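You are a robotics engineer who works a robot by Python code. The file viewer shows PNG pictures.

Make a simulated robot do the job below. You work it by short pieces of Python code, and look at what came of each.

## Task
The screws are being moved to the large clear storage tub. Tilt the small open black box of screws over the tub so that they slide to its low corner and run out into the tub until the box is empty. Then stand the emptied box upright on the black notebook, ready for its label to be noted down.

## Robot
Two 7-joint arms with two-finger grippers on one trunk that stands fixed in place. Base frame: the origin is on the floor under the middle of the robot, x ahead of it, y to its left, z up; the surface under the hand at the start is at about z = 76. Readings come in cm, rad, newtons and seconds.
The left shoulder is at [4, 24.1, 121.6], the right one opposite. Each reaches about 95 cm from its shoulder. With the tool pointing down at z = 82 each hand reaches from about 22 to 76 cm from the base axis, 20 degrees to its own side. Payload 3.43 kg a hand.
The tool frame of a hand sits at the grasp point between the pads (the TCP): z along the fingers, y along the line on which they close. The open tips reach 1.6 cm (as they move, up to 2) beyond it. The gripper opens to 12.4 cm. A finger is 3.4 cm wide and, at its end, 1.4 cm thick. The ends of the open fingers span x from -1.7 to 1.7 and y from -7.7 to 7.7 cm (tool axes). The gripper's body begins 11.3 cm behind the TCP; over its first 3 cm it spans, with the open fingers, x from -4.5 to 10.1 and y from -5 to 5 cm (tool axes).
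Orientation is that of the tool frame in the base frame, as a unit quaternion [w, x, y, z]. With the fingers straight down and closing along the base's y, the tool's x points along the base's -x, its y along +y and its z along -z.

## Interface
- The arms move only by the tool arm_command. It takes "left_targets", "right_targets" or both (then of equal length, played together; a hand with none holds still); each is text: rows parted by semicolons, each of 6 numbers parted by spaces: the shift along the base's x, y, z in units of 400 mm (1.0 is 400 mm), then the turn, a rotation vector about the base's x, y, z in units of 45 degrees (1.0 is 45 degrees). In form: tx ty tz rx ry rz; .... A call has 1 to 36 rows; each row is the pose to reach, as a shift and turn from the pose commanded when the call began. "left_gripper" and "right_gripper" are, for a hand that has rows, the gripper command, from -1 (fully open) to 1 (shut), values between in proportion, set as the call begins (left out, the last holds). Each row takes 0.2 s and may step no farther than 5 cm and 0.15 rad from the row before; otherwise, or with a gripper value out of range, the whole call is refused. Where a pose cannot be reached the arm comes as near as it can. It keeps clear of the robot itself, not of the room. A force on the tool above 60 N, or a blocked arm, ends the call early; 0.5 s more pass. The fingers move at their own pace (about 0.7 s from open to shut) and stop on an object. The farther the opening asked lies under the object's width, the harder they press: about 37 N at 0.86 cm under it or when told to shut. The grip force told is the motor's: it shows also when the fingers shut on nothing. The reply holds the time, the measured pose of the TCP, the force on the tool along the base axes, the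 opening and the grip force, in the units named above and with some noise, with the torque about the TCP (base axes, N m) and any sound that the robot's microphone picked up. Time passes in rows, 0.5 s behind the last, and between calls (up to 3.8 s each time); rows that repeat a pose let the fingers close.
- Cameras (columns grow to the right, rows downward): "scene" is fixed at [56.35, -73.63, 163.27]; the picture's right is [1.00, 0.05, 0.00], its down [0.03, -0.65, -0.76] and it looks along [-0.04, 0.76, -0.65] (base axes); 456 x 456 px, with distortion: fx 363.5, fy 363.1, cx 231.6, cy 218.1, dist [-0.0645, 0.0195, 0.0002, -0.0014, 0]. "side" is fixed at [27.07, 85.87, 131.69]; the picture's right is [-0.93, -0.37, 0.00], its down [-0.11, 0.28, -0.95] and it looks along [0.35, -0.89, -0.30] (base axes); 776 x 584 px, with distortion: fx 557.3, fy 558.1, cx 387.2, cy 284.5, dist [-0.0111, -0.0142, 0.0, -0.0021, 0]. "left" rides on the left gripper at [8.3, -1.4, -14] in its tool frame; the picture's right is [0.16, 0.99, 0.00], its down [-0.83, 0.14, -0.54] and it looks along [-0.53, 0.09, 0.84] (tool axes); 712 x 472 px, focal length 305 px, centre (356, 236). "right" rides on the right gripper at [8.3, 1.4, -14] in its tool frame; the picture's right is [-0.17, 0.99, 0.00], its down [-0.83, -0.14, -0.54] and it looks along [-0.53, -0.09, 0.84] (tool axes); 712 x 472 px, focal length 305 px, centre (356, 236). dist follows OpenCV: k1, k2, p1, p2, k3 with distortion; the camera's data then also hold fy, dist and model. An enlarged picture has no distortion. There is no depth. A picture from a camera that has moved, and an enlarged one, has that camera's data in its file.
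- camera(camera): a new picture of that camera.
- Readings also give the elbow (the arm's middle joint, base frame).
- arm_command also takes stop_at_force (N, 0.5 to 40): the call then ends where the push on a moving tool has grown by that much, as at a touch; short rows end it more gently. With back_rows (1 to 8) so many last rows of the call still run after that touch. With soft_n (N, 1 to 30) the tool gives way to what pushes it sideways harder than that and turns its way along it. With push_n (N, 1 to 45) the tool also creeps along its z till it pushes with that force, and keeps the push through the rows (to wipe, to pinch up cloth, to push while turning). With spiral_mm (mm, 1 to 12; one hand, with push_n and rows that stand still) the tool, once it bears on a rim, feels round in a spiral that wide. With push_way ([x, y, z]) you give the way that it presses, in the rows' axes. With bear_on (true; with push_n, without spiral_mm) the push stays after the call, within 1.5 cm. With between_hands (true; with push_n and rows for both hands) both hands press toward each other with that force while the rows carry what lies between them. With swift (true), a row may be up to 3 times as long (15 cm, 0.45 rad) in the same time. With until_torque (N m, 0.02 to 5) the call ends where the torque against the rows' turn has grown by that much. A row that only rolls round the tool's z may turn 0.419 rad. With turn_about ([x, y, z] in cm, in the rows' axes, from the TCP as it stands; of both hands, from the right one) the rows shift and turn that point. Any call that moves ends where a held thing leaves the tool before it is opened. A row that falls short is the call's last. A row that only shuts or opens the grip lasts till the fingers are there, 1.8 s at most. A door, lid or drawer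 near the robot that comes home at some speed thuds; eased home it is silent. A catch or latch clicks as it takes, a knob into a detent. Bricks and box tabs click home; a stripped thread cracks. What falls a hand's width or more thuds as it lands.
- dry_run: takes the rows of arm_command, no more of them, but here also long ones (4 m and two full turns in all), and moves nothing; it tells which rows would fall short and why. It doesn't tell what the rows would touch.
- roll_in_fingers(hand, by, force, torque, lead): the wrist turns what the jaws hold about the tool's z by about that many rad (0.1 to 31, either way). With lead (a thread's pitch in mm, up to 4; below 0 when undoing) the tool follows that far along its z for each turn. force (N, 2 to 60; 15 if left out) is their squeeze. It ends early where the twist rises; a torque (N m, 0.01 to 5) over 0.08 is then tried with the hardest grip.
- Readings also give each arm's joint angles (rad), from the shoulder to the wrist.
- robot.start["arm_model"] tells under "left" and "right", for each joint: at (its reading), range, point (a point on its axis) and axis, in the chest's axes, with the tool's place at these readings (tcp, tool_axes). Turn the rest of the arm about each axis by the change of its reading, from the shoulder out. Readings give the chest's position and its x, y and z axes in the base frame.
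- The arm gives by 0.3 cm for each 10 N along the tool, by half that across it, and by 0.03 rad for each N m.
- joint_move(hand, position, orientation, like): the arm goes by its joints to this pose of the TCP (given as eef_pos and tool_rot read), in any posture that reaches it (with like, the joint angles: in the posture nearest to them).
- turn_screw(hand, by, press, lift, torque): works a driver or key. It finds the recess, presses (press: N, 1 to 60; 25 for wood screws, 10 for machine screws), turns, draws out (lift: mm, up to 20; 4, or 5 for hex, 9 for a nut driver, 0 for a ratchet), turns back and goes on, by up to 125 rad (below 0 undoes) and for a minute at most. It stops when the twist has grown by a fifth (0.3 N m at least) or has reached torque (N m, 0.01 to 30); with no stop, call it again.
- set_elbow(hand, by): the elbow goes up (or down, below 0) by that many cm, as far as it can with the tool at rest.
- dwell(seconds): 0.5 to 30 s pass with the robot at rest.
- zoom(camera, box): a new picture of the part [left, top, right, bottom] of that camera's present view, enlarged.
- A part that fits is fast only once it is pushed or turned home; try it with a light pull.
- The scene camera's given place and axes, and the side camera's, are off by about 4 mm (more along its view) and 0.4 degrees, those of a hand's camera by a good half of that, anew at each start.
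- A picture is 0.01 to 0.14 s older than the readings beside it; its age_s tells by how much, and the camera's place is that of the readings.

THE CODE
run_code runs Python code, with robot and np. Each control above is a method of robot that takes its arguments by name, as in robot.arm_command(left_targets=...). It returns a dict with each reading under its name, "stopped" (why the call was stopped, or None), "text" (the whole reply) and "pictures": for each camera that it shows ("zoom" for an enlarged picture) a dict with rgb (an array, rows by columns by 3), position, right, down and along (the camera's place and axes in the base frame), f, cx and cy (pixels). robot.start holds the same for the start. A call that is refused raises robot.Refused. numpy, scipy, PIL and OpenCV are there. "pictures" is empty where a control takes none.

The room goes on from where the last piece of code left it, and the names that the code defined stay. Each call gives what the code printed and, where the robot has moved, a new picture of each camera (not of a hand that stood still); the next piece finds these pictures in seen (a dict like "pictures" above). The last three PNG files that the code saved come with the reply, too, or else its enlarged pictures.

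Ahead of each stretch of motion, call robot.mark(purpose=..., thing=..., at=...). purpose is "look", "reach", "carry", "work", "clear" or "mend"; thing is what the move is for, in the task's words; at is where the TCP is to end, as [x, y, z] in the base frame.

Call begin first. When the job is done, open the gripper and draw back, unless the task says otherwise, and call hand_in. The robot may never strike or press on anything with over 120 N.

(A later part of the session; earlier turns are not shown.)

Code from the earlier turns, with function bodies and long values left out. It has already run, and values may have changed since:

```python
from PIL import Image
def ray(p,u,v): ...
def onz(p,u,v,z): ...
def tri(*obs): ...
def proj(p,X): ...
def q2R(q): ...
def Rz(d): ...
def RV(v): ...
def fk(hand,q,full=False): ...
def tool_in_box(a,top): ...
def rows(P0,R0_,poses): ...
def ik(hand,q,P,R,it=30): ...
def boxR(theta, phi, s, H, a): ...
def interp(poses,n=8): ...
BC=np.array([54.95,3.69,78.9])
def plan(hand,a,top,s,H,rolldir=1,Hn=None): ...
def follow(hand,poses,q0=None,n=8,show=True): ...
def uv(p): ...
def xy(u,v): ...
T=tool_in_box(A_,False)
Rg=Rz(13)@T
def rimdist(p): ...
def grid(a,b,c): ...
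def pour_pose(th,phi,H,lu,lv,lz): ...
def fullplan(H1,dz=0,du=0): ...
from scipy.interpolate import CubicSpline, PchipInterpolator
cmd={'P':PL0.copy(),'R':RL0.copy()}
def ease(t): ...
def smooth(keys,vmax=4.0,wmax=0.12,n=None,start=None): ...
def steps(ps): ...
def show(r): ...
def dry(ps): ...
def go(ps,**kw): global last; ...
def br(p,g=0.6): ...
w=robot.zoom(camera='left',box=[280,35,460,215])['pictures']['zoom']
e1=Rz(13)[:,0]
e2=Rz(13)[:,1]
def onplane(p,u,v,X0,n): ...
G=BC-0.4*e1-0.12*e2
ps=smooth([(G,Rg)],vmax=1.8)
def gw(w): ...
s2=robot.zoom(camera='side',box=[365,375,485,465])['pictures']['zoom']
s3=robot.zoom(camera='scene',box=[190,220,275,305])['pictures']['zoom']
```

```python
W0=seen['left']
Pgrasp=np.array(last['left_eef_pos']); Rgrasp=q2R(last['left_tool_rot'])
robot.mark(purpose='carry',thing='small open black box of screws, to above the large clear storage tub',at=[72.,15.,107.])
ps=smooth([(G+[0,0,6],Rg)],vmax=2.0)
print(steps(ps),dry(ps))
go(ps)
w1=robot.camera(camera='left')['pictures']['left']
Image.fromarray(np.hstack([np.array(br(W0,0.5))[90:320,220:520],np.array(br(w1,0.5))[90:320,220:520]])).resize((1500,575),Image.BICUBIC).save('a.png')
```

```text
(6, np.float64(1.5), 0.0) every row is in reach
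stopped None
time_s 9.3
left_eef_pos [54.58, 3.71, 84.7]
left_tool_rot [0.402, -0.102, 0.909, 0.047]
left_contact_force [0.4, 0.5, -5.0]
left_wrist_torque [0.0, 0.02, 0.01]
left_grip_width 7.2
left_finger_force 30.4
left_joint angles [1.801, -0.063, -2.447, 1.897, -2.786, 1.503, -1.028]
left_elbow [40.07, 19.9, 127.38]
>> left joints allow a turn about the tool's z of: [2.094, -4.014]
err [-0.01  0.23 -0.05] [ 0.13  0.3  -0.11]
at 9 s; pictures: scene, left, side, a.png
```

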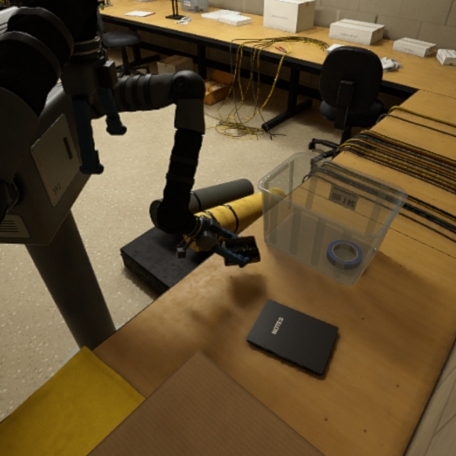

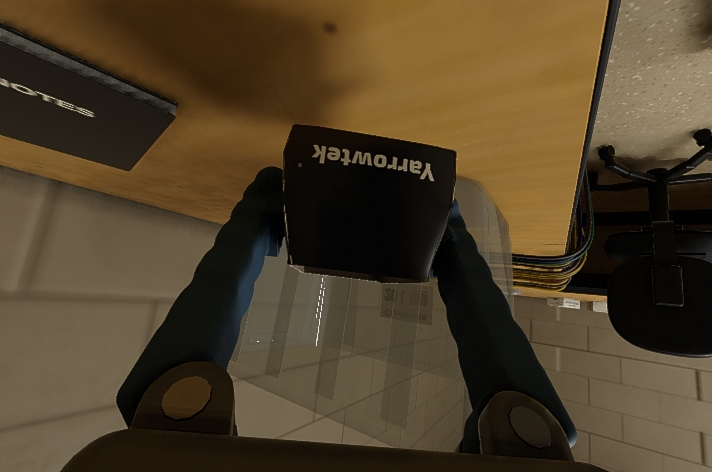

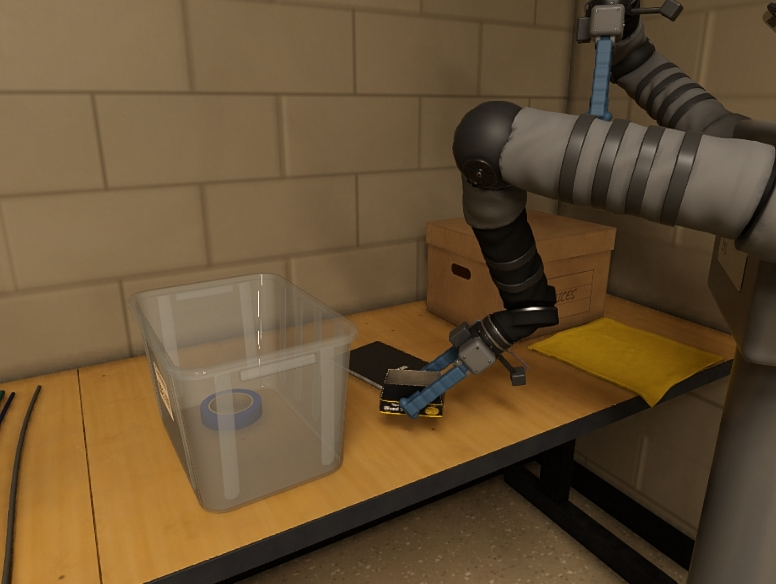

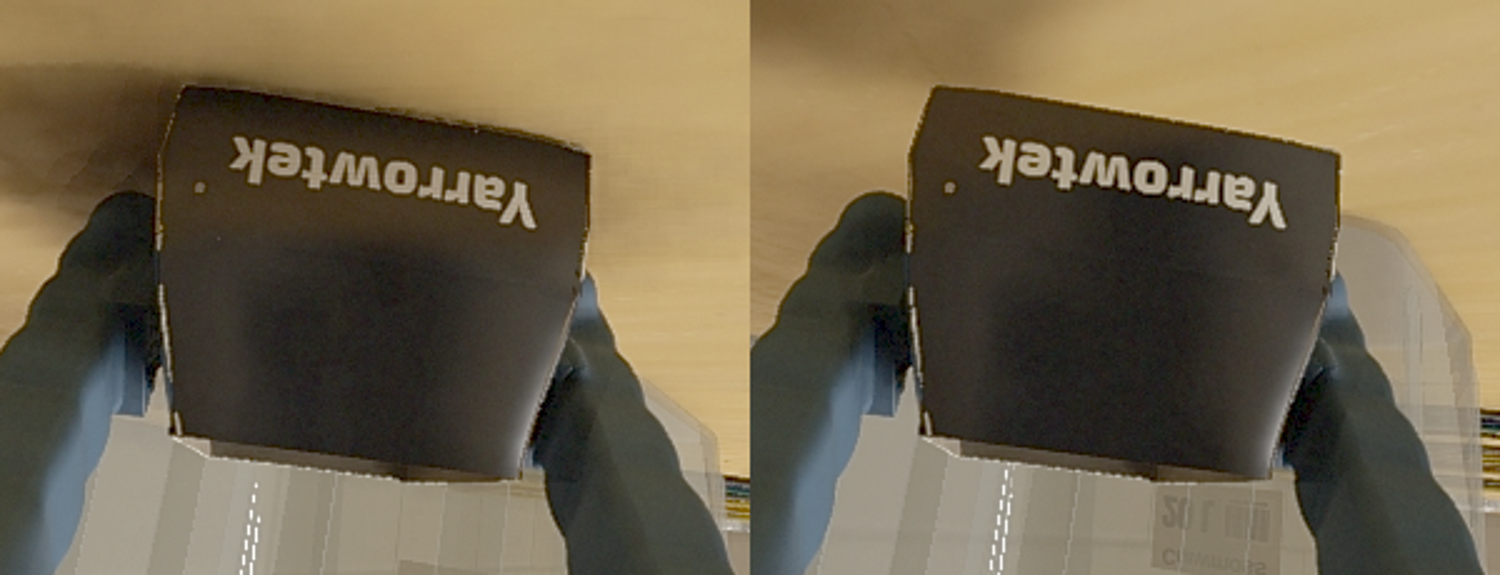

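```python
z=robot.zoom(camera='left',box=[300,5,360,50])['pictures']['zoom']; br(z).save('a.png')
LIP=np.array([5.0,2.7,2.65])
BOXP=grid(np.linspace(-5.1,5.9,4),np.linspace(-3.6,3.6,3),[-2.8,0,2.7])
HAND=np.vstack([grid([-1.7,1.7],[-5.4,5.4],np.linspace(-11,2,14)),grid(np.linspace(-4.5,3,4),np.linspace(-5,5,5),np.linspace(-17,-11.3,4)),
  grid([6.5,9,11.3],[-4.5,-1.4,2],[-17,-14.5,-12.5]),
  np.array([[5.0*np.cos(t),5.0*np.sin(t),z] for t in np.linspace(0,6.28,16) for z in [-19,-21,-23]])])
def armclr(q):
    pts=fk('left',q,True)[2]; seg=pts[3]+np.linspace(0,1,12)[:,None]*(pts[5]-pts[3])
    return (rimdist(seg).min()-6.5).round(1)
TH=[0,30,60,80,95,110,125,140,150,160]
tab={'phi':[42,42,42,42,42,40,38,36,35,35],
     'H':[-2,-8,-20,-30,-37,-43,-48,-51,-52,-52],
     'u':[-7,-5,-4,-3.5,-3.5,-3.5,-3.5,-4,-4.5,-5],
     'v':[-2,-2,-2,-2,-2,-2,-2,-2,-2,-2],
     'z':[109,105,101,99.5,99,100,102.2,104.8,106.8,108.8]}
F={k:PchipInterpolator(TH,v) for k,v in tab.items()}
def PP(th): return pour_pose(th,*[float(F[k](th)) for k in ['phi','H','u','v','z']])
keys=[(G+[-0.3,0,16],Rg),(G+[1,1,26],Rz(10)@T),(np.array([63,9,108.]),Rz(4)@T),PP(0)[:2]]
carry=smooth(keys,vmax=3.5)
q=np.array(last['left_joint angles'])
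def check(ps,q,pr=1):
    for i,(P,R) in enumerate(ps):
        q0=q; q,e=ik('left',q,P,R); Rb=R@T.T
        if i%pr==0 or i==len(ps)-1: print(i,'tilt',round(np.degrees(np.arccos(np.clip(Rb[2,2],-1,1)))),P,'hand',rimdist(P+HAND@R.T).min().round(1),'box',rimdist(P+BOXP@Rb.T).min().round(1),'arm',armclr(q),q,round(e,3),'dq',np.abs(q-q0).max().round(2))
    return q
print(steps(carry),dry(carry)); q1=check(carry,q)
pour=[PP(t)[:2] for t in np.arange(5,161,5)]
check(pour,q1,2);
```

```text
(15, np.float64(3.84), 0.039) every row is in reach
0 tilt 0 [54.52  3.48 85.57] hand 6.8 box 5.3 arm 19.8 [ 1.82 -0.06 -2.44  1.91 -2.78  1.51 -1.03] 0.0 dq 0.02
1 tilt 0 [54.42  3.48 87.21] hand 6.9 box 5.4 arm 20.5 [ 1.86 -0.05 -2.42  1.94 -2.75  1.51 -1.05] 0.0 dq 0.04
2 tilt 0 [54.33  3.48 89.66] hand 6.9 box 5.4 arm 21.5 [ 1.91 -0.03 -2.39  1.97 -2.71  1.52 -1.07] 0.0 dq 0.05
3 tilt 0 [54.29  3.48 92.91] hand 7.0 box 5.5 arm 23.0 [ 1.98 -0.01 -2.35  2.01 -2.66  1.52 -1.11] 0.0 dq 0.07
4 tilt 0 [54.32  3.51 96.24] hand 6.9 box 5.4 arm 24.4 [ 2.05  0.02 -2.31  2.04 -2.6   1.51 -1.16] 0.0 dq 0.07
5 tilt 0 [54.6   3.73 99.93] hand 6.5 box 5.1 arm 25.8 [ 2.12  0.07 -2.27  2.07 -2.54  1.49 -1.22] 0.0 dq 0.07
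6 tilt 0 [ 55.13   4.14 103.23] hand 6.7 box 4.5 arm 26.9 [ 2.19  0.12 -2.24  2.08 -2.48  1.46 -1.29] 0.0 dq 0.07
7 tilt 0 [ 55.97   4.73 105.3 ] hand 7.2 box 4.5 arm 27.3 [ 2.22  0.17 -2.23  2.08 -2.45  1.42 -1.36] 0.0 dq 0.06
8 tilt 0 [ 58.4    6.11 106.85] hand 5.8 box 4.4 arm 26.1 [ 2.24  0.24 -2.24  2.05 -2.44  1.35 -1.44] 0.0 dq 0.09
9 tilt 0 [ 61.58   8.02 107.85] hand 5.4 box 5.3 arm 24.3 [ 2.23  0.31 -2.26  1.99 -2.42  1.25 -1.54] 0.0 dq 0.1
10 tilt 0 [ 64.19   9.94 107.98] hand 5.7 box 5.4 arm 22.4 [ 2.21  0.37 -2.28  1.94 -2.41  1.16 -1.62] 0.0 dq 0.09
11 tilt 0 [ 66.56  12.06 107.71] hand 5.8 box 5.1 arm 20.7 [ 2.19  0.42 -2.3   1.88 -2.4   1.07 -1.69] 0.0 dq 0.09
12 tilt 0 [ 68.27  13.81 107.21] hand 4.8 box 4.6 arm 19.3 [ 2.17  0.46 -2.31  1.84 -2.4   1.   -1.74] 0.0 dq 0.07
13 tilt 0 [ 69.38  15.04 106.68] hand 4.3 box 4.1 arm 18.3 [ 2.15  0.49 -2.32  1.81 -2.39  0.96 -1.77] 0.0 dq 0.05
14 tilt 0 [ 69.92  15.67 106.35] hand 4.0 box 3.8 arm 17.8 [ 2.14  0.5  -2.32  1.8  -2.39  0.93 -1.79] 0.0 dq 0.03
0 tilt 5 [ 70.22  15.05 106.17] hand 4.1 box 3.9 arm 18.3 [ 2.13  0.48 -2.3   1.74 -2.25  0.92 -1.83] 0.0 dq 0.14
2 tilt 15 [ 71.02  13.8  105.87] hand 4.4 box 4.2 arm 19.2 [ 2.09  0.45 -2.23  1.61 -2.01  0.95 -1.9 ] 0.0 dq 0.11
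4 tilt 25 [ 72.18  12.56 105.6 ] hand 4.9 box 3.9 arm 19.9 [ 2.03  0.41 -2.17  1.47 -1.85  1.01 -1.88] 0.0 dq 0.07
6 tilt 35 [ 73.72  11.53 105.3 ] hand 4.2 box 3.2 arm 20.2 [ 1.97  0.37 -2.12  1.33 -1.77  1.06 -1.75] 0.0 dq 0.08
8 tilt 45 [ 75.36  11.02 104.88] hand 3.0 box 2.6 arm 19.7 [ 1.92  0.35 -2.07  1.24 -1.74  1.06 -1.54] 0.0 dq 0.11
10 tilt 55 [ 76.67  11.05 104.53] hand 2.5 box 2.5 arm 18.7 [ 1.88  0.38 -2.03  1.23 -1.75  0.99 -1.29] 0.0 dq 0.12
12 tilt 65 [ 77.46  11.42 104.43] hand 2.4 box 2.8 arm 17.4 [ 1.84  0.44 -1.99  1.28 -1.79  0.87 -1.06] 0.0 dq 0.11
14 tilt 75 [ 77.75  11.96 104.42] hand 2.4 box 3.3 arm 15.4 [ 1.79  0.53 -1.94  1.34 -1.84  0.73 -0.87] 0.0 dq 0.08
16 tilt 85 [ 77.58  12.75 104.54] hand 2.6 box 4.0 arm 13.2 [ 1.72  0.63 -1.88  1.41 -1.87  0.57 -0.75] 0.0 dq 0.08
18 tilt 95 [ 77.24  13.67 104.73] hand 3.0 box 4.8 arm 11.1 [ 1.63  0.71 -1.8   1.45 -1.8   0.39 -0.74] 0.0 dq 0.09
20 tilt 105 [ 77.01  14.7  105.58] hand 3.9 box 5.5 arm 9.7 [ 1.51  0.78 -1.67  1.44 -1.48  0.28 -1.02] 0.0 dq 0.2
22 tilt 115 [ 76.82  15.8  106.77] hand 3.3 box 6.6 arm 8.7 [ 1.26  0.8  -1.33  1.41 -1.15  0.34 -1.46] 0.0 dq 0.21
24 tilt 125 [ 76.66  16.91 108.31] hand 3.2 box 7.8 arm 7.8 [ 1.06  0.76 -1.03  1.35 -0.96  0.47 -1.78] 0.0 dq 0.14
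26 tilt 135 [ 76.33  18.16 109.74] hand 3.1 box 9.4 arm 6.9 [ 0.93  0.71 -0.81  1.29 -0.82  0.6  -1.98] 0.0 dq 0.1
28 tilt 145 [ 75.91  19.45 111.19] hand 2.9 box 10.4 arm 6.0 [ 0.85  0.64 -0.66  1.23 -0.72  0.73 -2.13] 0.0 dq 0.07
30 tilt 155 [ 75.43  20.67 112.59] hand 2.7 box 11.6 arm 5.1 [ 0.79  0.58 -0.54  1.17 -0.64  0.84 -2.24] 0.0 dq 0.06
31 tilt 160 [ 75.22  21.24 113.22] hand 2.4 box 11.9 arm 4.5 [ 0.78  0.54 -0.5   1.14 -0.6   0.9  -2.28] 0.0 dq 0.06
at 9 s; pictures: scene, side, a.png
```

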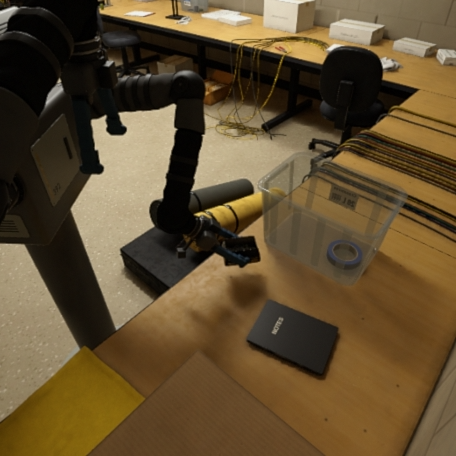

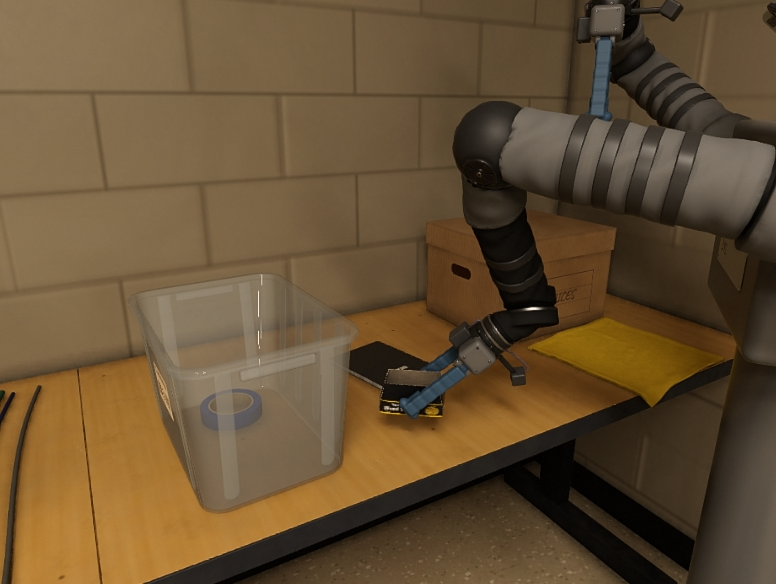

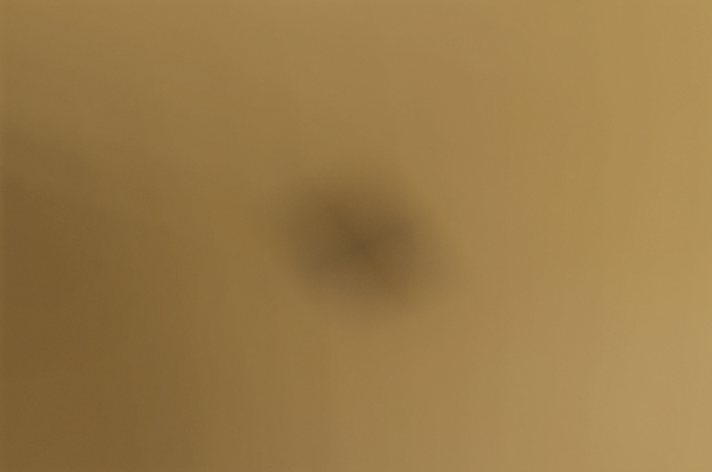

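```python
tab={'phi':[42,42,42,42,42,40,38,36,35,35],
     'H':[-2,-9,-23,-36,-45,-51,-54,-55,-55,-55],
     'u':[-6,-5,-4,-3.5,-3.5,-3.5,-3.5,-3.5,-3.7,-4],
     'v':[0,0,0,-0.5,-0.7,-1,-1.3,-1.6,-1.8,-2],
     'z':[109.5,105.2,101,99.5,99,100,102.2,105,107,109]}
F={k:PchipInterpolator(TH,v) for k,v in tab.items()}
keys=[(G+[-0.3,0,16],Rg),(G+[1,1,26],Rz(10)@T),(np.array([63,9.5,108.]),Rz(4)@T),PP(0)[:2]]
carry=smooth(keys,vmax=3.3)
print(steps(carry),dry(carry)); q1=check(carry,q,5)
pour=[PP(t)[:2] for t in np.arange(5,161,5)]
check(pour,q1,2)
txt=dry(carry[1::3]+[carry[-1]]+pour[1::2]+pour[-3::-3]); print(txt)
if txt.startswith('every'):
    go(carry)
```

```text
(16, np.float64(3.69), 0.037) every row is in reach
0 tilt 0 [54.52  3.48 85.55] hand 6.8 box 5.3 arm 19.8 [ 1.82 -0.06 -2.44  1.91 -2.78  1.51 -1.03] 0.0 dq 0.02
5 tilt 0 [54.55  3.69 99.45] hand 6.6 box 5.2 arm 25.6 [ 2.11  0.06 -2.27  2.06 -2.55  1.49 -1.21] 0.0 dq 0.07
10 tilt 0 [ 63.33   9.74 108.  ] hand 5.6 box 5.4 arm 23.0 [ 2.22  0.36 -2.28  1.96 -2.42  1.19 -1.59] 0.0 dq 0.09
15 tilt 0 [ 71.9   16.7  106.85] hand 5.1 box 4.4 arm 17.7 [ 2.13  0.5  -2.32  1.72 -2.33  0.89 -1.85] 0.0 dq 0.02
0 tilt 5 [ 72.01  16.23 106.62] hand 5.0 box 4.6 arm 18.3 [ 2.12  0.49 -2.3   1.67 -2.19  0.88 -1.9 ] 0.0 dq 0.14
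2 tilt 15 [ 72.46  15.24 106.21] hand 5.0 box 4.9 arm 19.3 [ 2.08  0.46 -2.24  1.55 -1.96  0.92 -1.98] 0.0 dq 0.11
4 tilt 25 [ 73.36  14.19 105.84] hand 5.4 box 4.9 arm 20.1 [ 2.02  0.42 -2.18  1.42 -1.8   0.99 -1.96] 0.0 dq 0.07
6 tilt 35 [ 74.75  13.24 105.46] hand 6.2 box 4.3 arm 20.4 [ 1.97  0.38 -2.13  1.29 -1.72  1.04 -1.84] 0.0 dq 0.07
8 tilt 45 [ 76.32  12.72 104.96] hand 5.0 box 4.1 arm 19.9 [ 1.92  0.37 -2.08  1.2  -1.68  1.04 -1.64] 0.0 dq 0.1
10 tilt 55 [ 77.59  12.71 104.55] hand 4.4 box 3.9 arm 18.9 [ 1.87  0.4  -2.04  1.18 -1.67  0.97 -1.42] 0.0 dq 0.11
12 tilt 65 [ 78.28  13.   104.42] hand 4.2 box 4.2 arm 17.3 [ 1.83  0.46 -1.99  1.22 -1.68  0.85 -1.24] 0.0 dq 0.08
14 tilt 75 [ 78.32  13.3  104.42] hand 4.0 box 4.4 arm 15.4 [ 1.77  0.55 -1.92  1.28 -1.65  0.71 -1.16] 0.0 dq 0.07
16 tilt 85 [ 78.02  13.96 104.54] hand 3.9 box 4.8 arm 13.3 [ 1.67  0.65 -1.81  1.32 -1.54  0.59 -1.21] 0.0 dq 0.07
18 tilt 95 [ 77.67  14.83 104.73] hand 4.1 box 5.5 arm 11.1 [ 1.53  0.72 -1.63  1.32 -1.33  0.52 -1.44] 0.0 dq 0.13
20 tilt 105 [ 77.46  15.73 105.58] hand 3.9 box 6.3 arm 9.6 [ 1.37  0.75 -1.42  1.28 -1.12  0.55 -1.7 ] 0.0 dq 0.12
22 tilt 115 [ 77.31  16.66 106.77] hand 3.3 box 7.0 arm 8.4 [ 1.23  0.75 -1.23  1.24 -0.95  0.62 -1.89] 0.0 dq 0.09
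24 tilt 125 [ 77.16  17.59 108.31] hand 3.3 box 8.1 arm 7.4 [ 1.12  0.73 -1.06  1.19 -0.81  0.69 -2.04] 0.0 dq 0.08
26 tilt 135 [ 77.01  18.5  109.88] hand 3.2 box 9.7 arm 6.3 [ 1.03  0.69 -0.92  1.15 -0.69  0.76 -2.16] 0.0 dq 0.07
28 tilt 145 [ 76.8   19.38 111.4 ] hand 2.9 box 10.7 arm 5.2 [ 0.95  0.65 -0.8   1.1  -0.59  0.84 -2.25] 0.0 dq 0.06
30 tilt 155 [ 76.43  20.28 112.79] hand 2.5 box 11.8 arm 3.9 [ 0.9   0.59 -0.7   1.05 -0.51  0.94 -2.33] 0.0 dq 0.05
31 tilt 160 [ 76.25  20.72 113.42] hand 2.3 box 12.4 arm 3.2 [ 0.88  0.56 -0.65  1.02 -0.48  1.   -2.37] 0.0 dq 0.06
every row is in reach
stopped None
time_s 13.0
left_eef_pos [71.92, 16.82, 106.73]
left_tool_rot [0.406, 0.015, 0.914, -0.004]
left_contact_force [0.7, 0.8, -5.1]
left_wrist_torque [-0.02, 0.02, 0.01]
left_grip_width 7.2
left_finger_force 30.4
left_joint angles [2.094, 0.524, -2.269, 1.724, -2.349, 0.935, -1.899]
left_elbow [33.46, 40.22, 136.15]
>> left joints allow a turn about the tool's z of: [1.396, -5.585]
err [ 0.02  0.12 -0.12] [0.28 0.09 0.24]
at 13 s; pictures: scene, left, side
```

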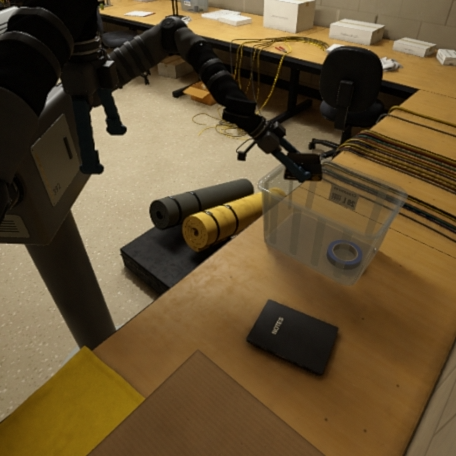

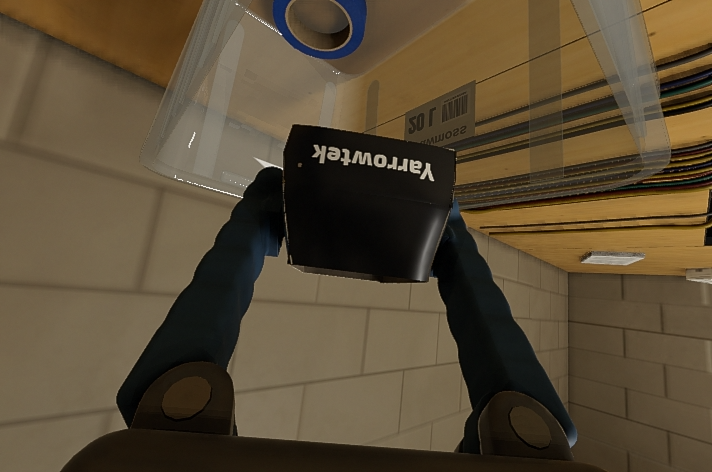

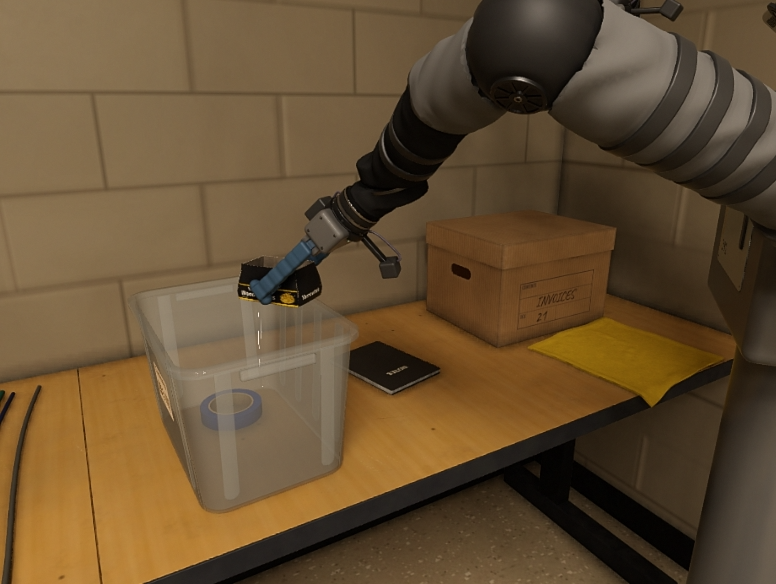

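```python
ths=list(np.cumsum([1.5,3,4.5,5,5,5,5,5,5,4,4,3,3,2.5,2.5]+[2]*15+[1.3,0.7]))
print(ths[-1],len(ths))
ps=[PP(t)[:2] for t in ths]
print(steps(ps),dry(ps))
robot.mark(purpose='work',thing='tilt the small open black box of screws over the tub',at=list(map(float,PP(150)[0])))
if dry(ps).startswith('every'): go(ps)
s2=robot.zoom(camera='side',box=[110,230,400,520])['pictures']['zoom']; br(s2).save('b.png')
s3=robot.zoom(camera='scene',box=[245,120,420,295])['pictures']['zoom']; br(s3,0.6).resize((800,800),Image.BICUBIC).save('c.png')
```

```text
90.0 32
(32, np.float64(0.9), 0.145) every row is in reach
stopped None
time_s 19.7
left_eef_pos [77.88, 14.51, 104.67]
left_tool_rot [0.045, -0.59, 0.655, -0.47]
left_contact_force [-0.1, 0.5, -5.3]
left_wrist_torque [0.02, 0.05, -0.01]
left_grip_width 7.2
left_finger_force 29.9
left_joint angles [1.553, 0.693, -1.639, 1.319, -1.522, 0.604, -1.323]
left_elbow [34.13, 45.04, 120.98]
>> left joints allow a turn about the tool's z of: [1.571, -5.585]
err [0.04 0.12 0.07] [ 0.13  0.05 -0.27]
at 20 s; pictures: scene, left, side, b.png, c.png
```

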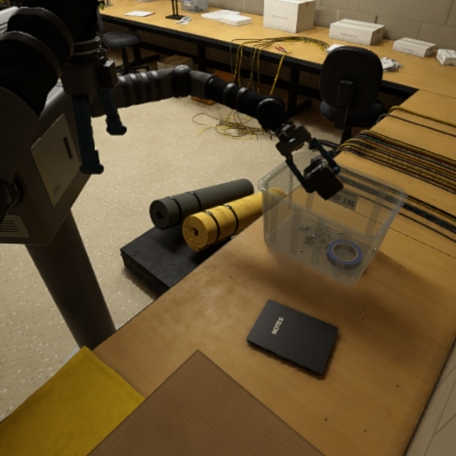

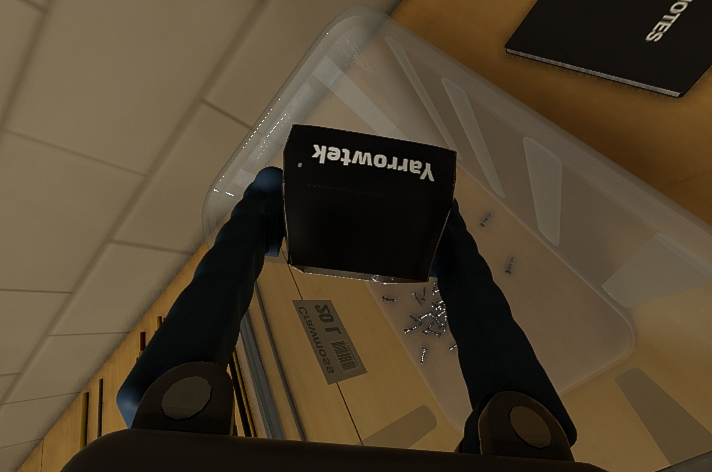

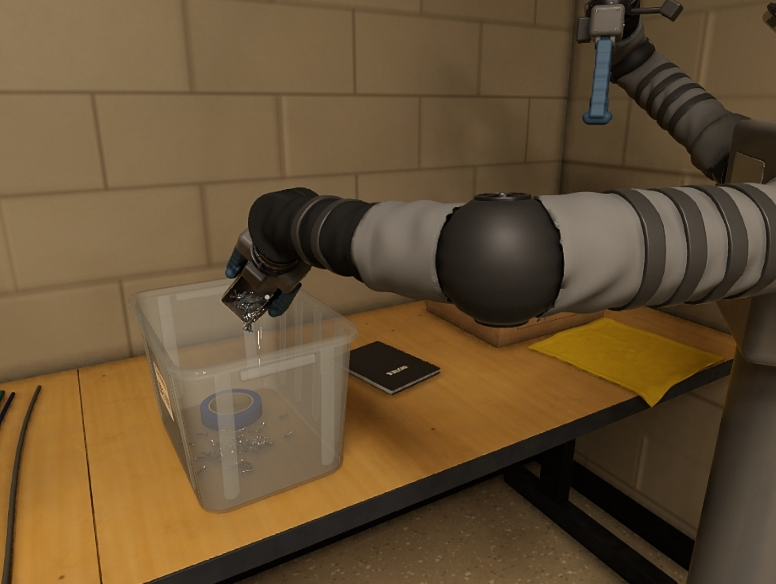

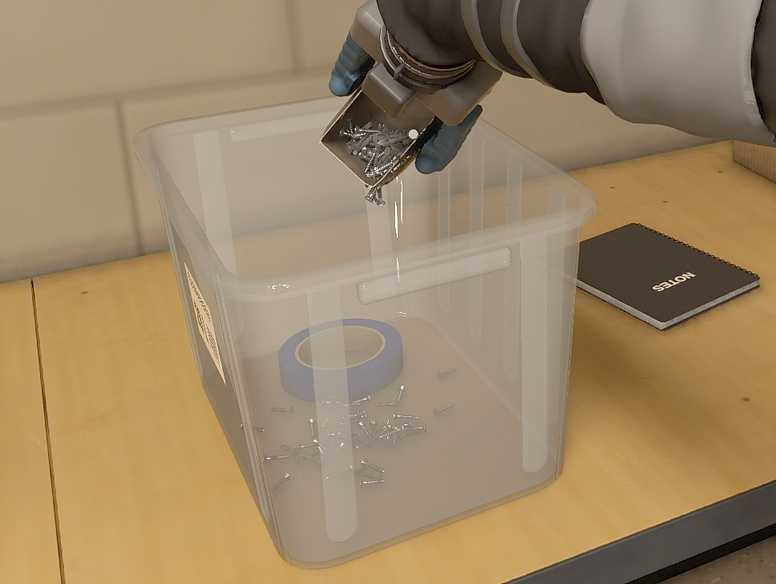

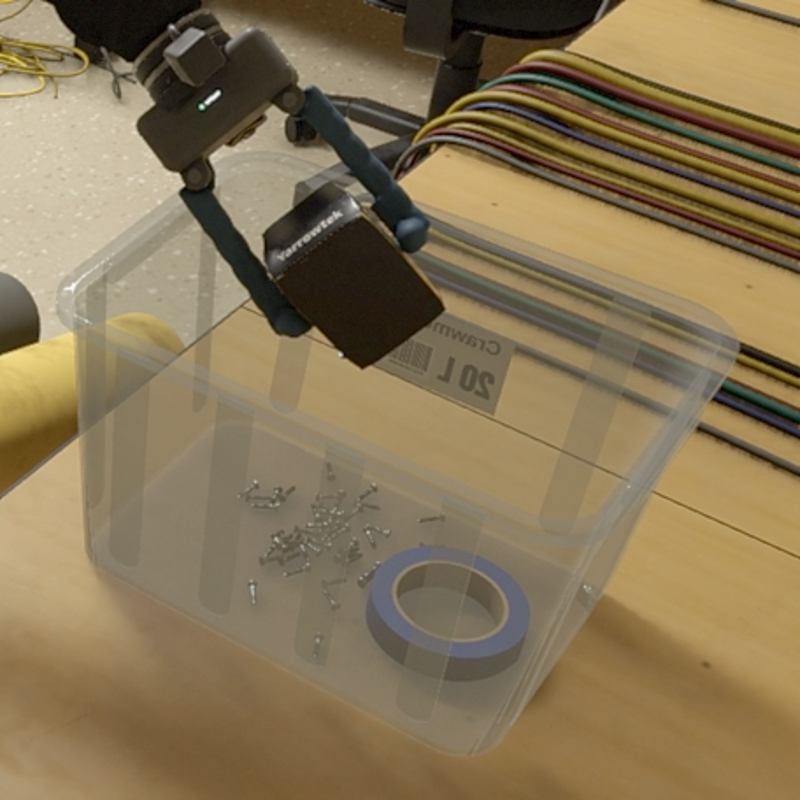

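```python
ths=90+np.cumsum([0.7,1.3]+[1.6]*26+[0.9,0.5])
print(ths[-1],len(ths))
ps=[PP(t)[:2] for t in ths]
print(steps(ps),dry(ps))
if dry(ps).startswith('every'): go(ps)
s2=robot.zoom(camera='side',box=[110,230,400,520])['pictures']['zoom']; br(s2).save('b.png')
s3=robot.zoom(camera='scene',box=[245,120,420,295])['pictures']['zoom']; br(s3,0.6).resize((800,800),Image.BICUBIC).save('c.png')
```

```text
135.00000000000003 30
(30, np.float64(0.3), 0.028) every row is in reach
stopped None
time_s 26.7
left_eef_pos [76.94, 18.66, 109.88]
left_tool_rot [0.186, 0.529, -0.444, 0.699]
left_contact_force [0.1, 0.1, -2.8]
left_wrist_torque [0.06, 0.03, 0.0]
left_grip_width 7.2
left_finger_force 29.8
left_joint angles [0.998, 0.682, -0.857, 1.152, -0.78, 0.782, -2.114]
left_elbow [30.41, 45.37, 106.96]
>> left joints allow a turn about the tool's z of: [1.047, -6.109]
err [-0.07  0.16  0.  ] [ 0.31  0.07 -0.05]
at 27 s; pictures: scene, left, side, b.png, c.png
```

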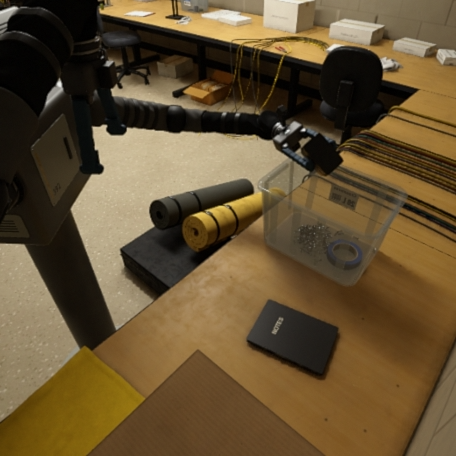

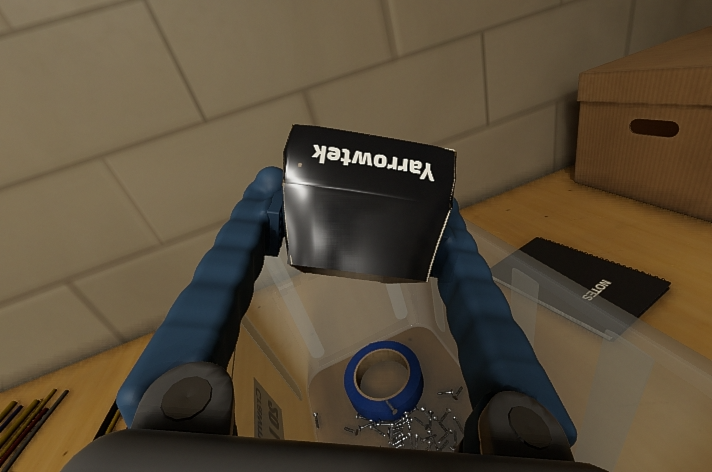

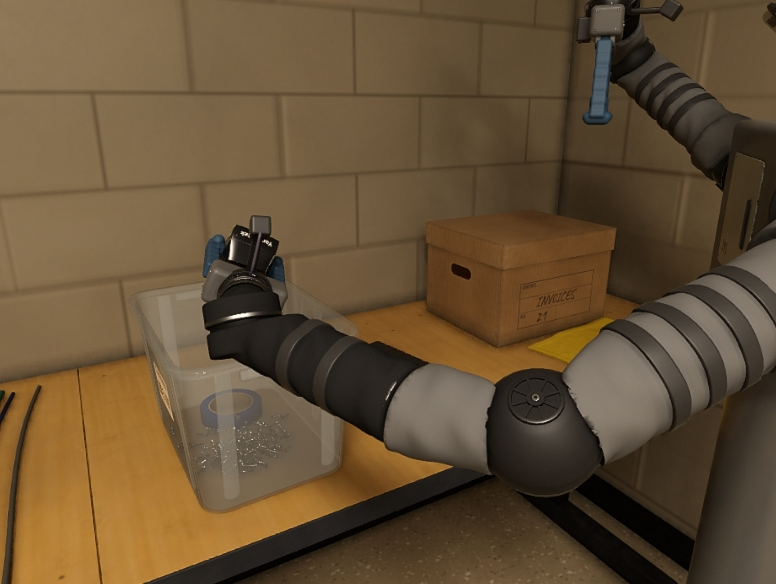

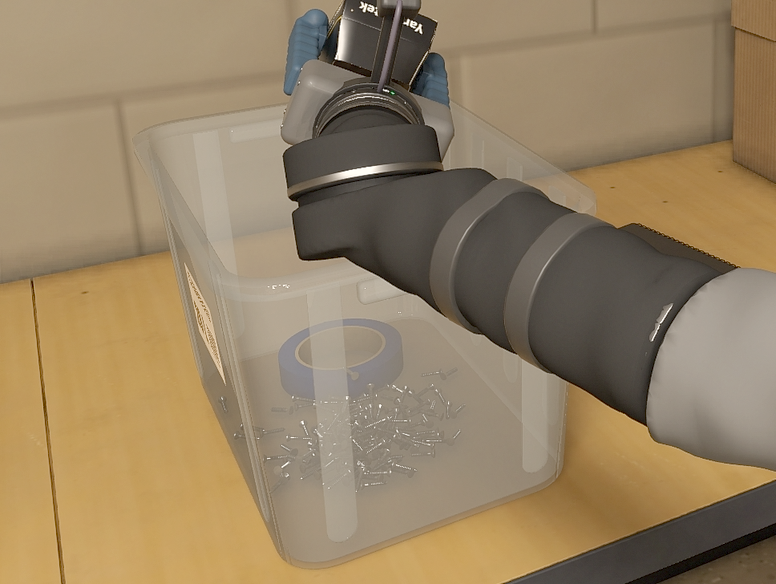

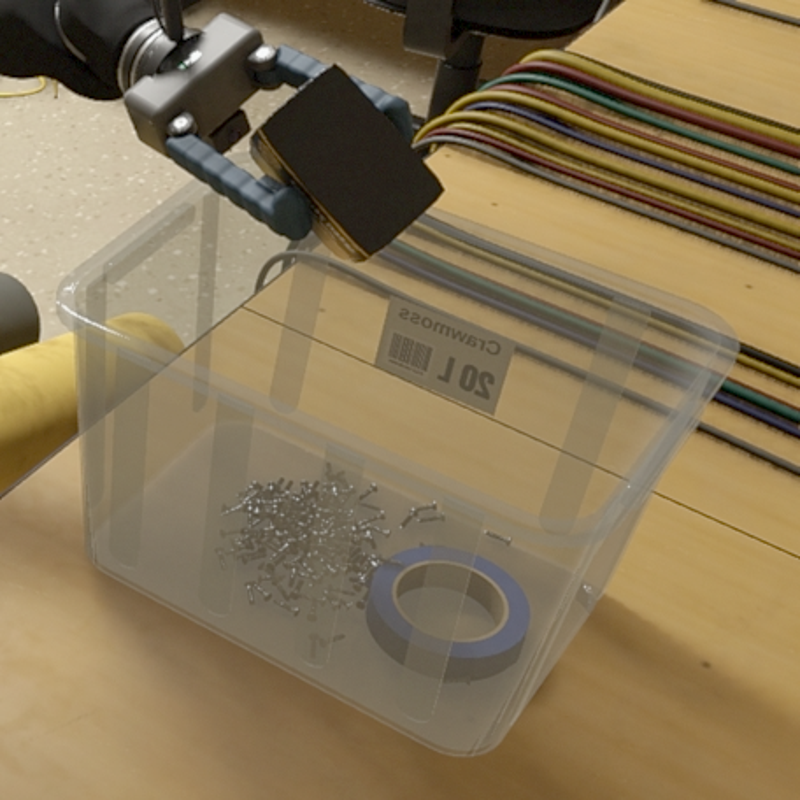

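```python
tab['z']=[109.5,105.2,101,99.5,99,100,102.2,105.1,107.5,110]
F={k:PchipInterpolator(TH,v) for k,v in tab.items()}
ths=list(135+np.cumsum([0.7,1.5]+[2.05]*10+[1.5,0.8]))
ths=[min(t,160) for t in ths]+[160]*3
print(ths[-1],len(ths))
ps=[PP(t)[:2] for t in ths]
check(ps,np.array(last['left_joint angles']),4)
print(steps(ps),dry(ps))
if dry(ps).startswith('every'): go(ps)
s2=robot.zoom(camera='side',box=[110,200,400,520])['pictures']['zoom']; br(s2).save('b.png')
s3=robot.zoom(camera='scene',box=[245,120,420,295])['pictures']['zoom']; br(s3,0.6).resize((800,800),Image.BICUBIC).save('c.png')
```

```text
160 17
0 tilt 136 [ 77.    18.56 110.02] hand 3.2 box 9.8 arm 6.3 [ 0.99  0.67 -0.84  1.15 -0.77  0.79 -2.12] 0.0 dq 0.01
4 tilt 143 [ 76.85  19.22 111.36] hand 3.1 box 10.7 arm 5.5 [ 0.94  0.64 -0.75  1.11 -0.69  0.84 -2.19] 0.0 dq 0.02
8 tilt 152 [ 76.55  19.98 112.9 ] hand 3.2 box 11.7 arm 4.6 [ 0.9   0.6  -0.67  1.08 -0.62  0.9  -2.25] 0.0 dq 0.02
12 tilt 159 [ 76.28  20.65 114.28] hand 3.1 box 13.0 arm 3.7 [ 0.87  0.55 -0.6   1.04 -0.56  0.98 -2.31] 0.0 dq 0.02
16 tilt 160 [ 76.25  20.72 114.42] hand 3.1 box 13.1 arm 3.6 [ 0.87  0.54 -0.59  1.04 -0.56  0.98 -2.31] 0.0 dq 0.0
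(17, np.float64(0.44), 0.036) every row is in reach
stopped None
time_s 30.1
left_eef_pos [76.24, 20.92, 114.37]
left_tool_rot [0.306, 0.447, -0.301, 0.785]
left_contact_force [0.1, -0.1, -3.0]
left_wrist_torque [0.05, 0.03, -0.01]
left_grip_width 7.2
left_finger_force 29.2
left_joint angles [0.876, 0.559, -0.616, 1.037, -0.525, 0.986, -2.327]
left_elbow [30.16, 41.95, 103.06]
>> left joints allow a turn about the tool's z of: [0.873, -6.109]
err [-0.01  0.2  -0.05] [ 0.15 -0.08 -0.18]
at 30 s; pictures: scene, left, side, b.png, c.png
```

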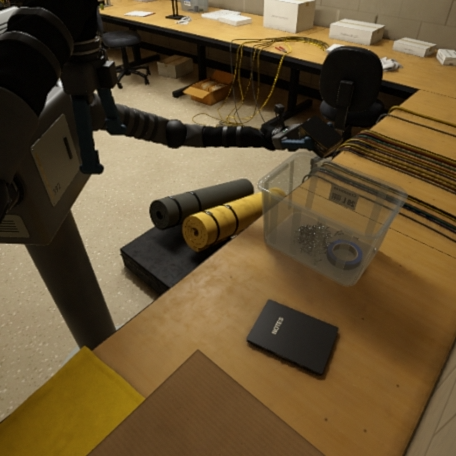

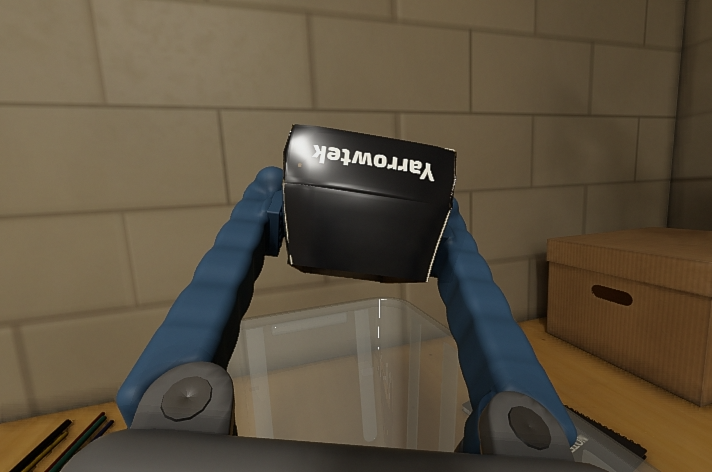

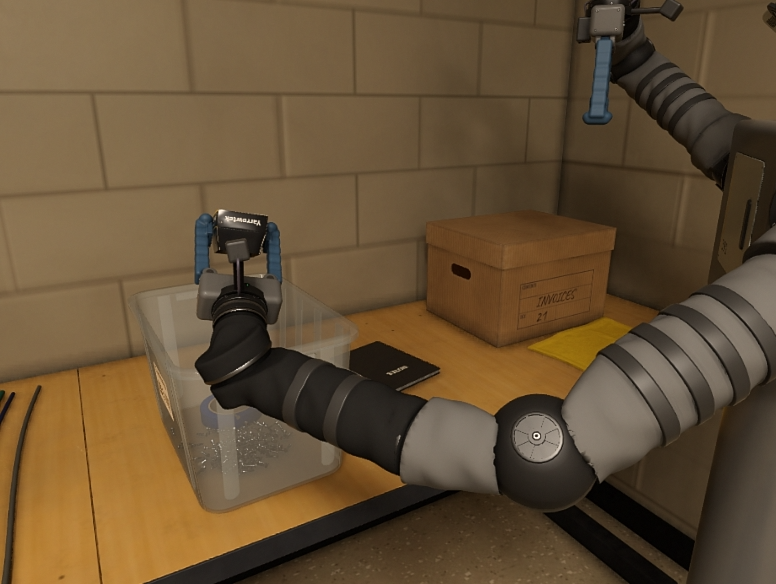

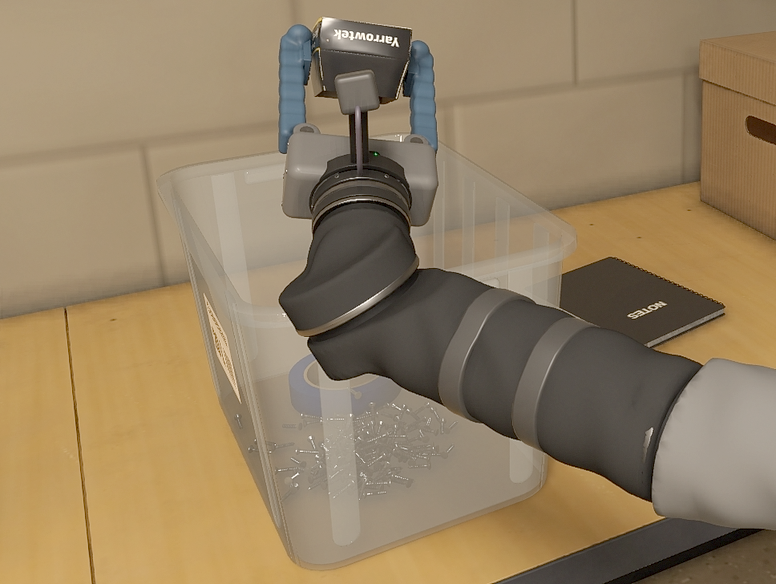

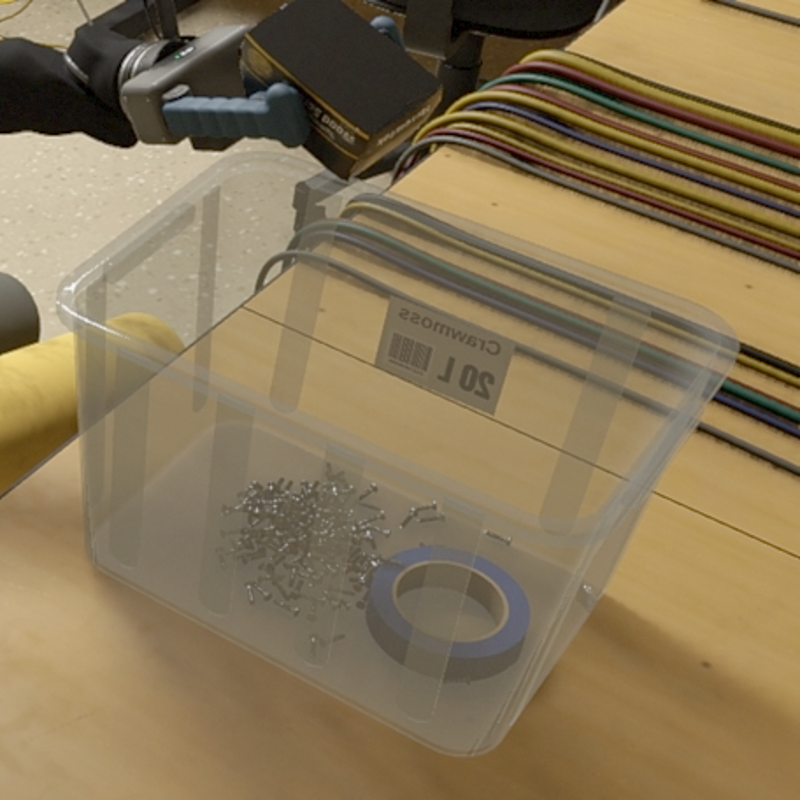

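```python
CAM=np.array([27.07,85.87,131.69])
back_tab={'th':[0,30,60,75,95,125,160],'z':[110,107,104,103,102.5,104,110]}
fz=PchipInterpolator(back_tab['th'],back_tab['z'])
def PB(th): return pour_pose(th,*[float(F[k](th)) for k in ['phi','H','u','v']],float(fz(th)))
for th in [90,80,75,70,65,60,50]:
    P,R,Rb=PB(th); d=CAM-P; d/=np.linalg.norm(d); print(th,P,Rb.T@d)
n=20; wts=np.minimum(1,np.minimum(np.arange(1,n+1),np.arange(n,0,-1))/3.); ths=160-np.cumsum(wts)/wts.sum()*88
ps=[PB(t)[:2] for t in ths]
check(ps,np.array(last['left_joint angles']),4)
print(steps(ps),dry(ps))
robot.mark(purpose='work',thing='turn the small open black box back over the tub',at=list(map(float,ps[-1][0])))
if dry(ps).startswith('every') and steps(ps)[2]<0.15: go(ps)
c=proj(seen['side'],cmd['P']); 
s2=robot.zoom(camera='side',box=[int(c[0]-64),int(c[1]-48),int(c[0]+64),int(c[1]+48)])['pictures']['zoom']; br(s2,0.5).save('b.png')
```

```text
90 [ 77.84  14.39 108.07] [-0.46  0.12  0.88]
80 [ 78.19  13.58 107.8 ] [-0.33  0.21  0.92]
75 [ 78.32  13.3  107.65] [-0.26  0.26  0.93]
70 [ 78.37  13.13 107.54] [-0.21  0.32  0.92]
65 [ 78.28  13.   107.49] [-0.17  0.38  0.91]
60 [ 78.03  12.85 107.46] [-0.14  0.46  0.88]
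50 [ 77.02  12.66 107.43] [-0.13  0.61  0.78]
0 tilt 158 [ 76.31  20.58 114.16] hand 3.1 box 12.8 arm 3.8 [ 0.88  0.56 -0.63  1.05 -0.54  0.96 -2.31] 0.0 dq 0.02
4 tilt 140 [ 76.92  18.96 111.57] hand 3.9 box 10.8 arm 6.2 [ 0.98  0.67 -0.82  1.14 -0.69  0.8  -2.16] 0.0 dq 0.06
8 tilt 121 [ 77.22  17.21 109.85] hand 5.4 box 8.7 arm 9.7 [ 1.18  0.75 -1.11  1.23 -0.92  0.67 -1.91] 0.0 dq 0.08
12 tilt 101 [ 77.52  15.4  108.54] hand 6.8 box 7.5 arm 13.3 [ 1.47  0.75 -1.48  1.31 -1.26  0.59 -1.55] 0.0 dq 0.1
16 tilt 82 [ 78.13  13.71 107.84] hand 5.4 box 6.7 arm 17.3 [ 1.74  0.62 -1.8   1.31 -1.61  0.7  -1.2 ] 0.0 dq 0.07
19 tilt 72 [ 78.36  13.19 107.57] hand 5.2 box 6.6 arm 19.2 [ 1.81  0.53 -1.89  1.25 -1.67  0.83 -1.21] 0.0 dq 0.02
(20, np.float64(0.88), 0.087) every row is in reach
stopped None
time_s 34.6
left_eef_pos [78.49, 13.39, 107.61]
left_tool_rot [0.12, -0.599, 0.712, -0.346]
left_contact_force [-0.5, 0.1, -2.9]
left_wrist_torque [0.04, 0.0, 0.01]
left_grip_width 7.2
left_finger_force 29.7
left_joint angles [1.796, 0.541, -1.855, 1.26, -1.703, 0.853, -1.213]
left_elbow [36.17, 40.26, 128.09]
>> left joints allow a turn about the tool's z of: [1.745, -4.363]
err [0.13 0.2  0.04] [-0.03 -0.01 -0.1 ]
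at 35 s; pictures: scene, left, side, b.png
```

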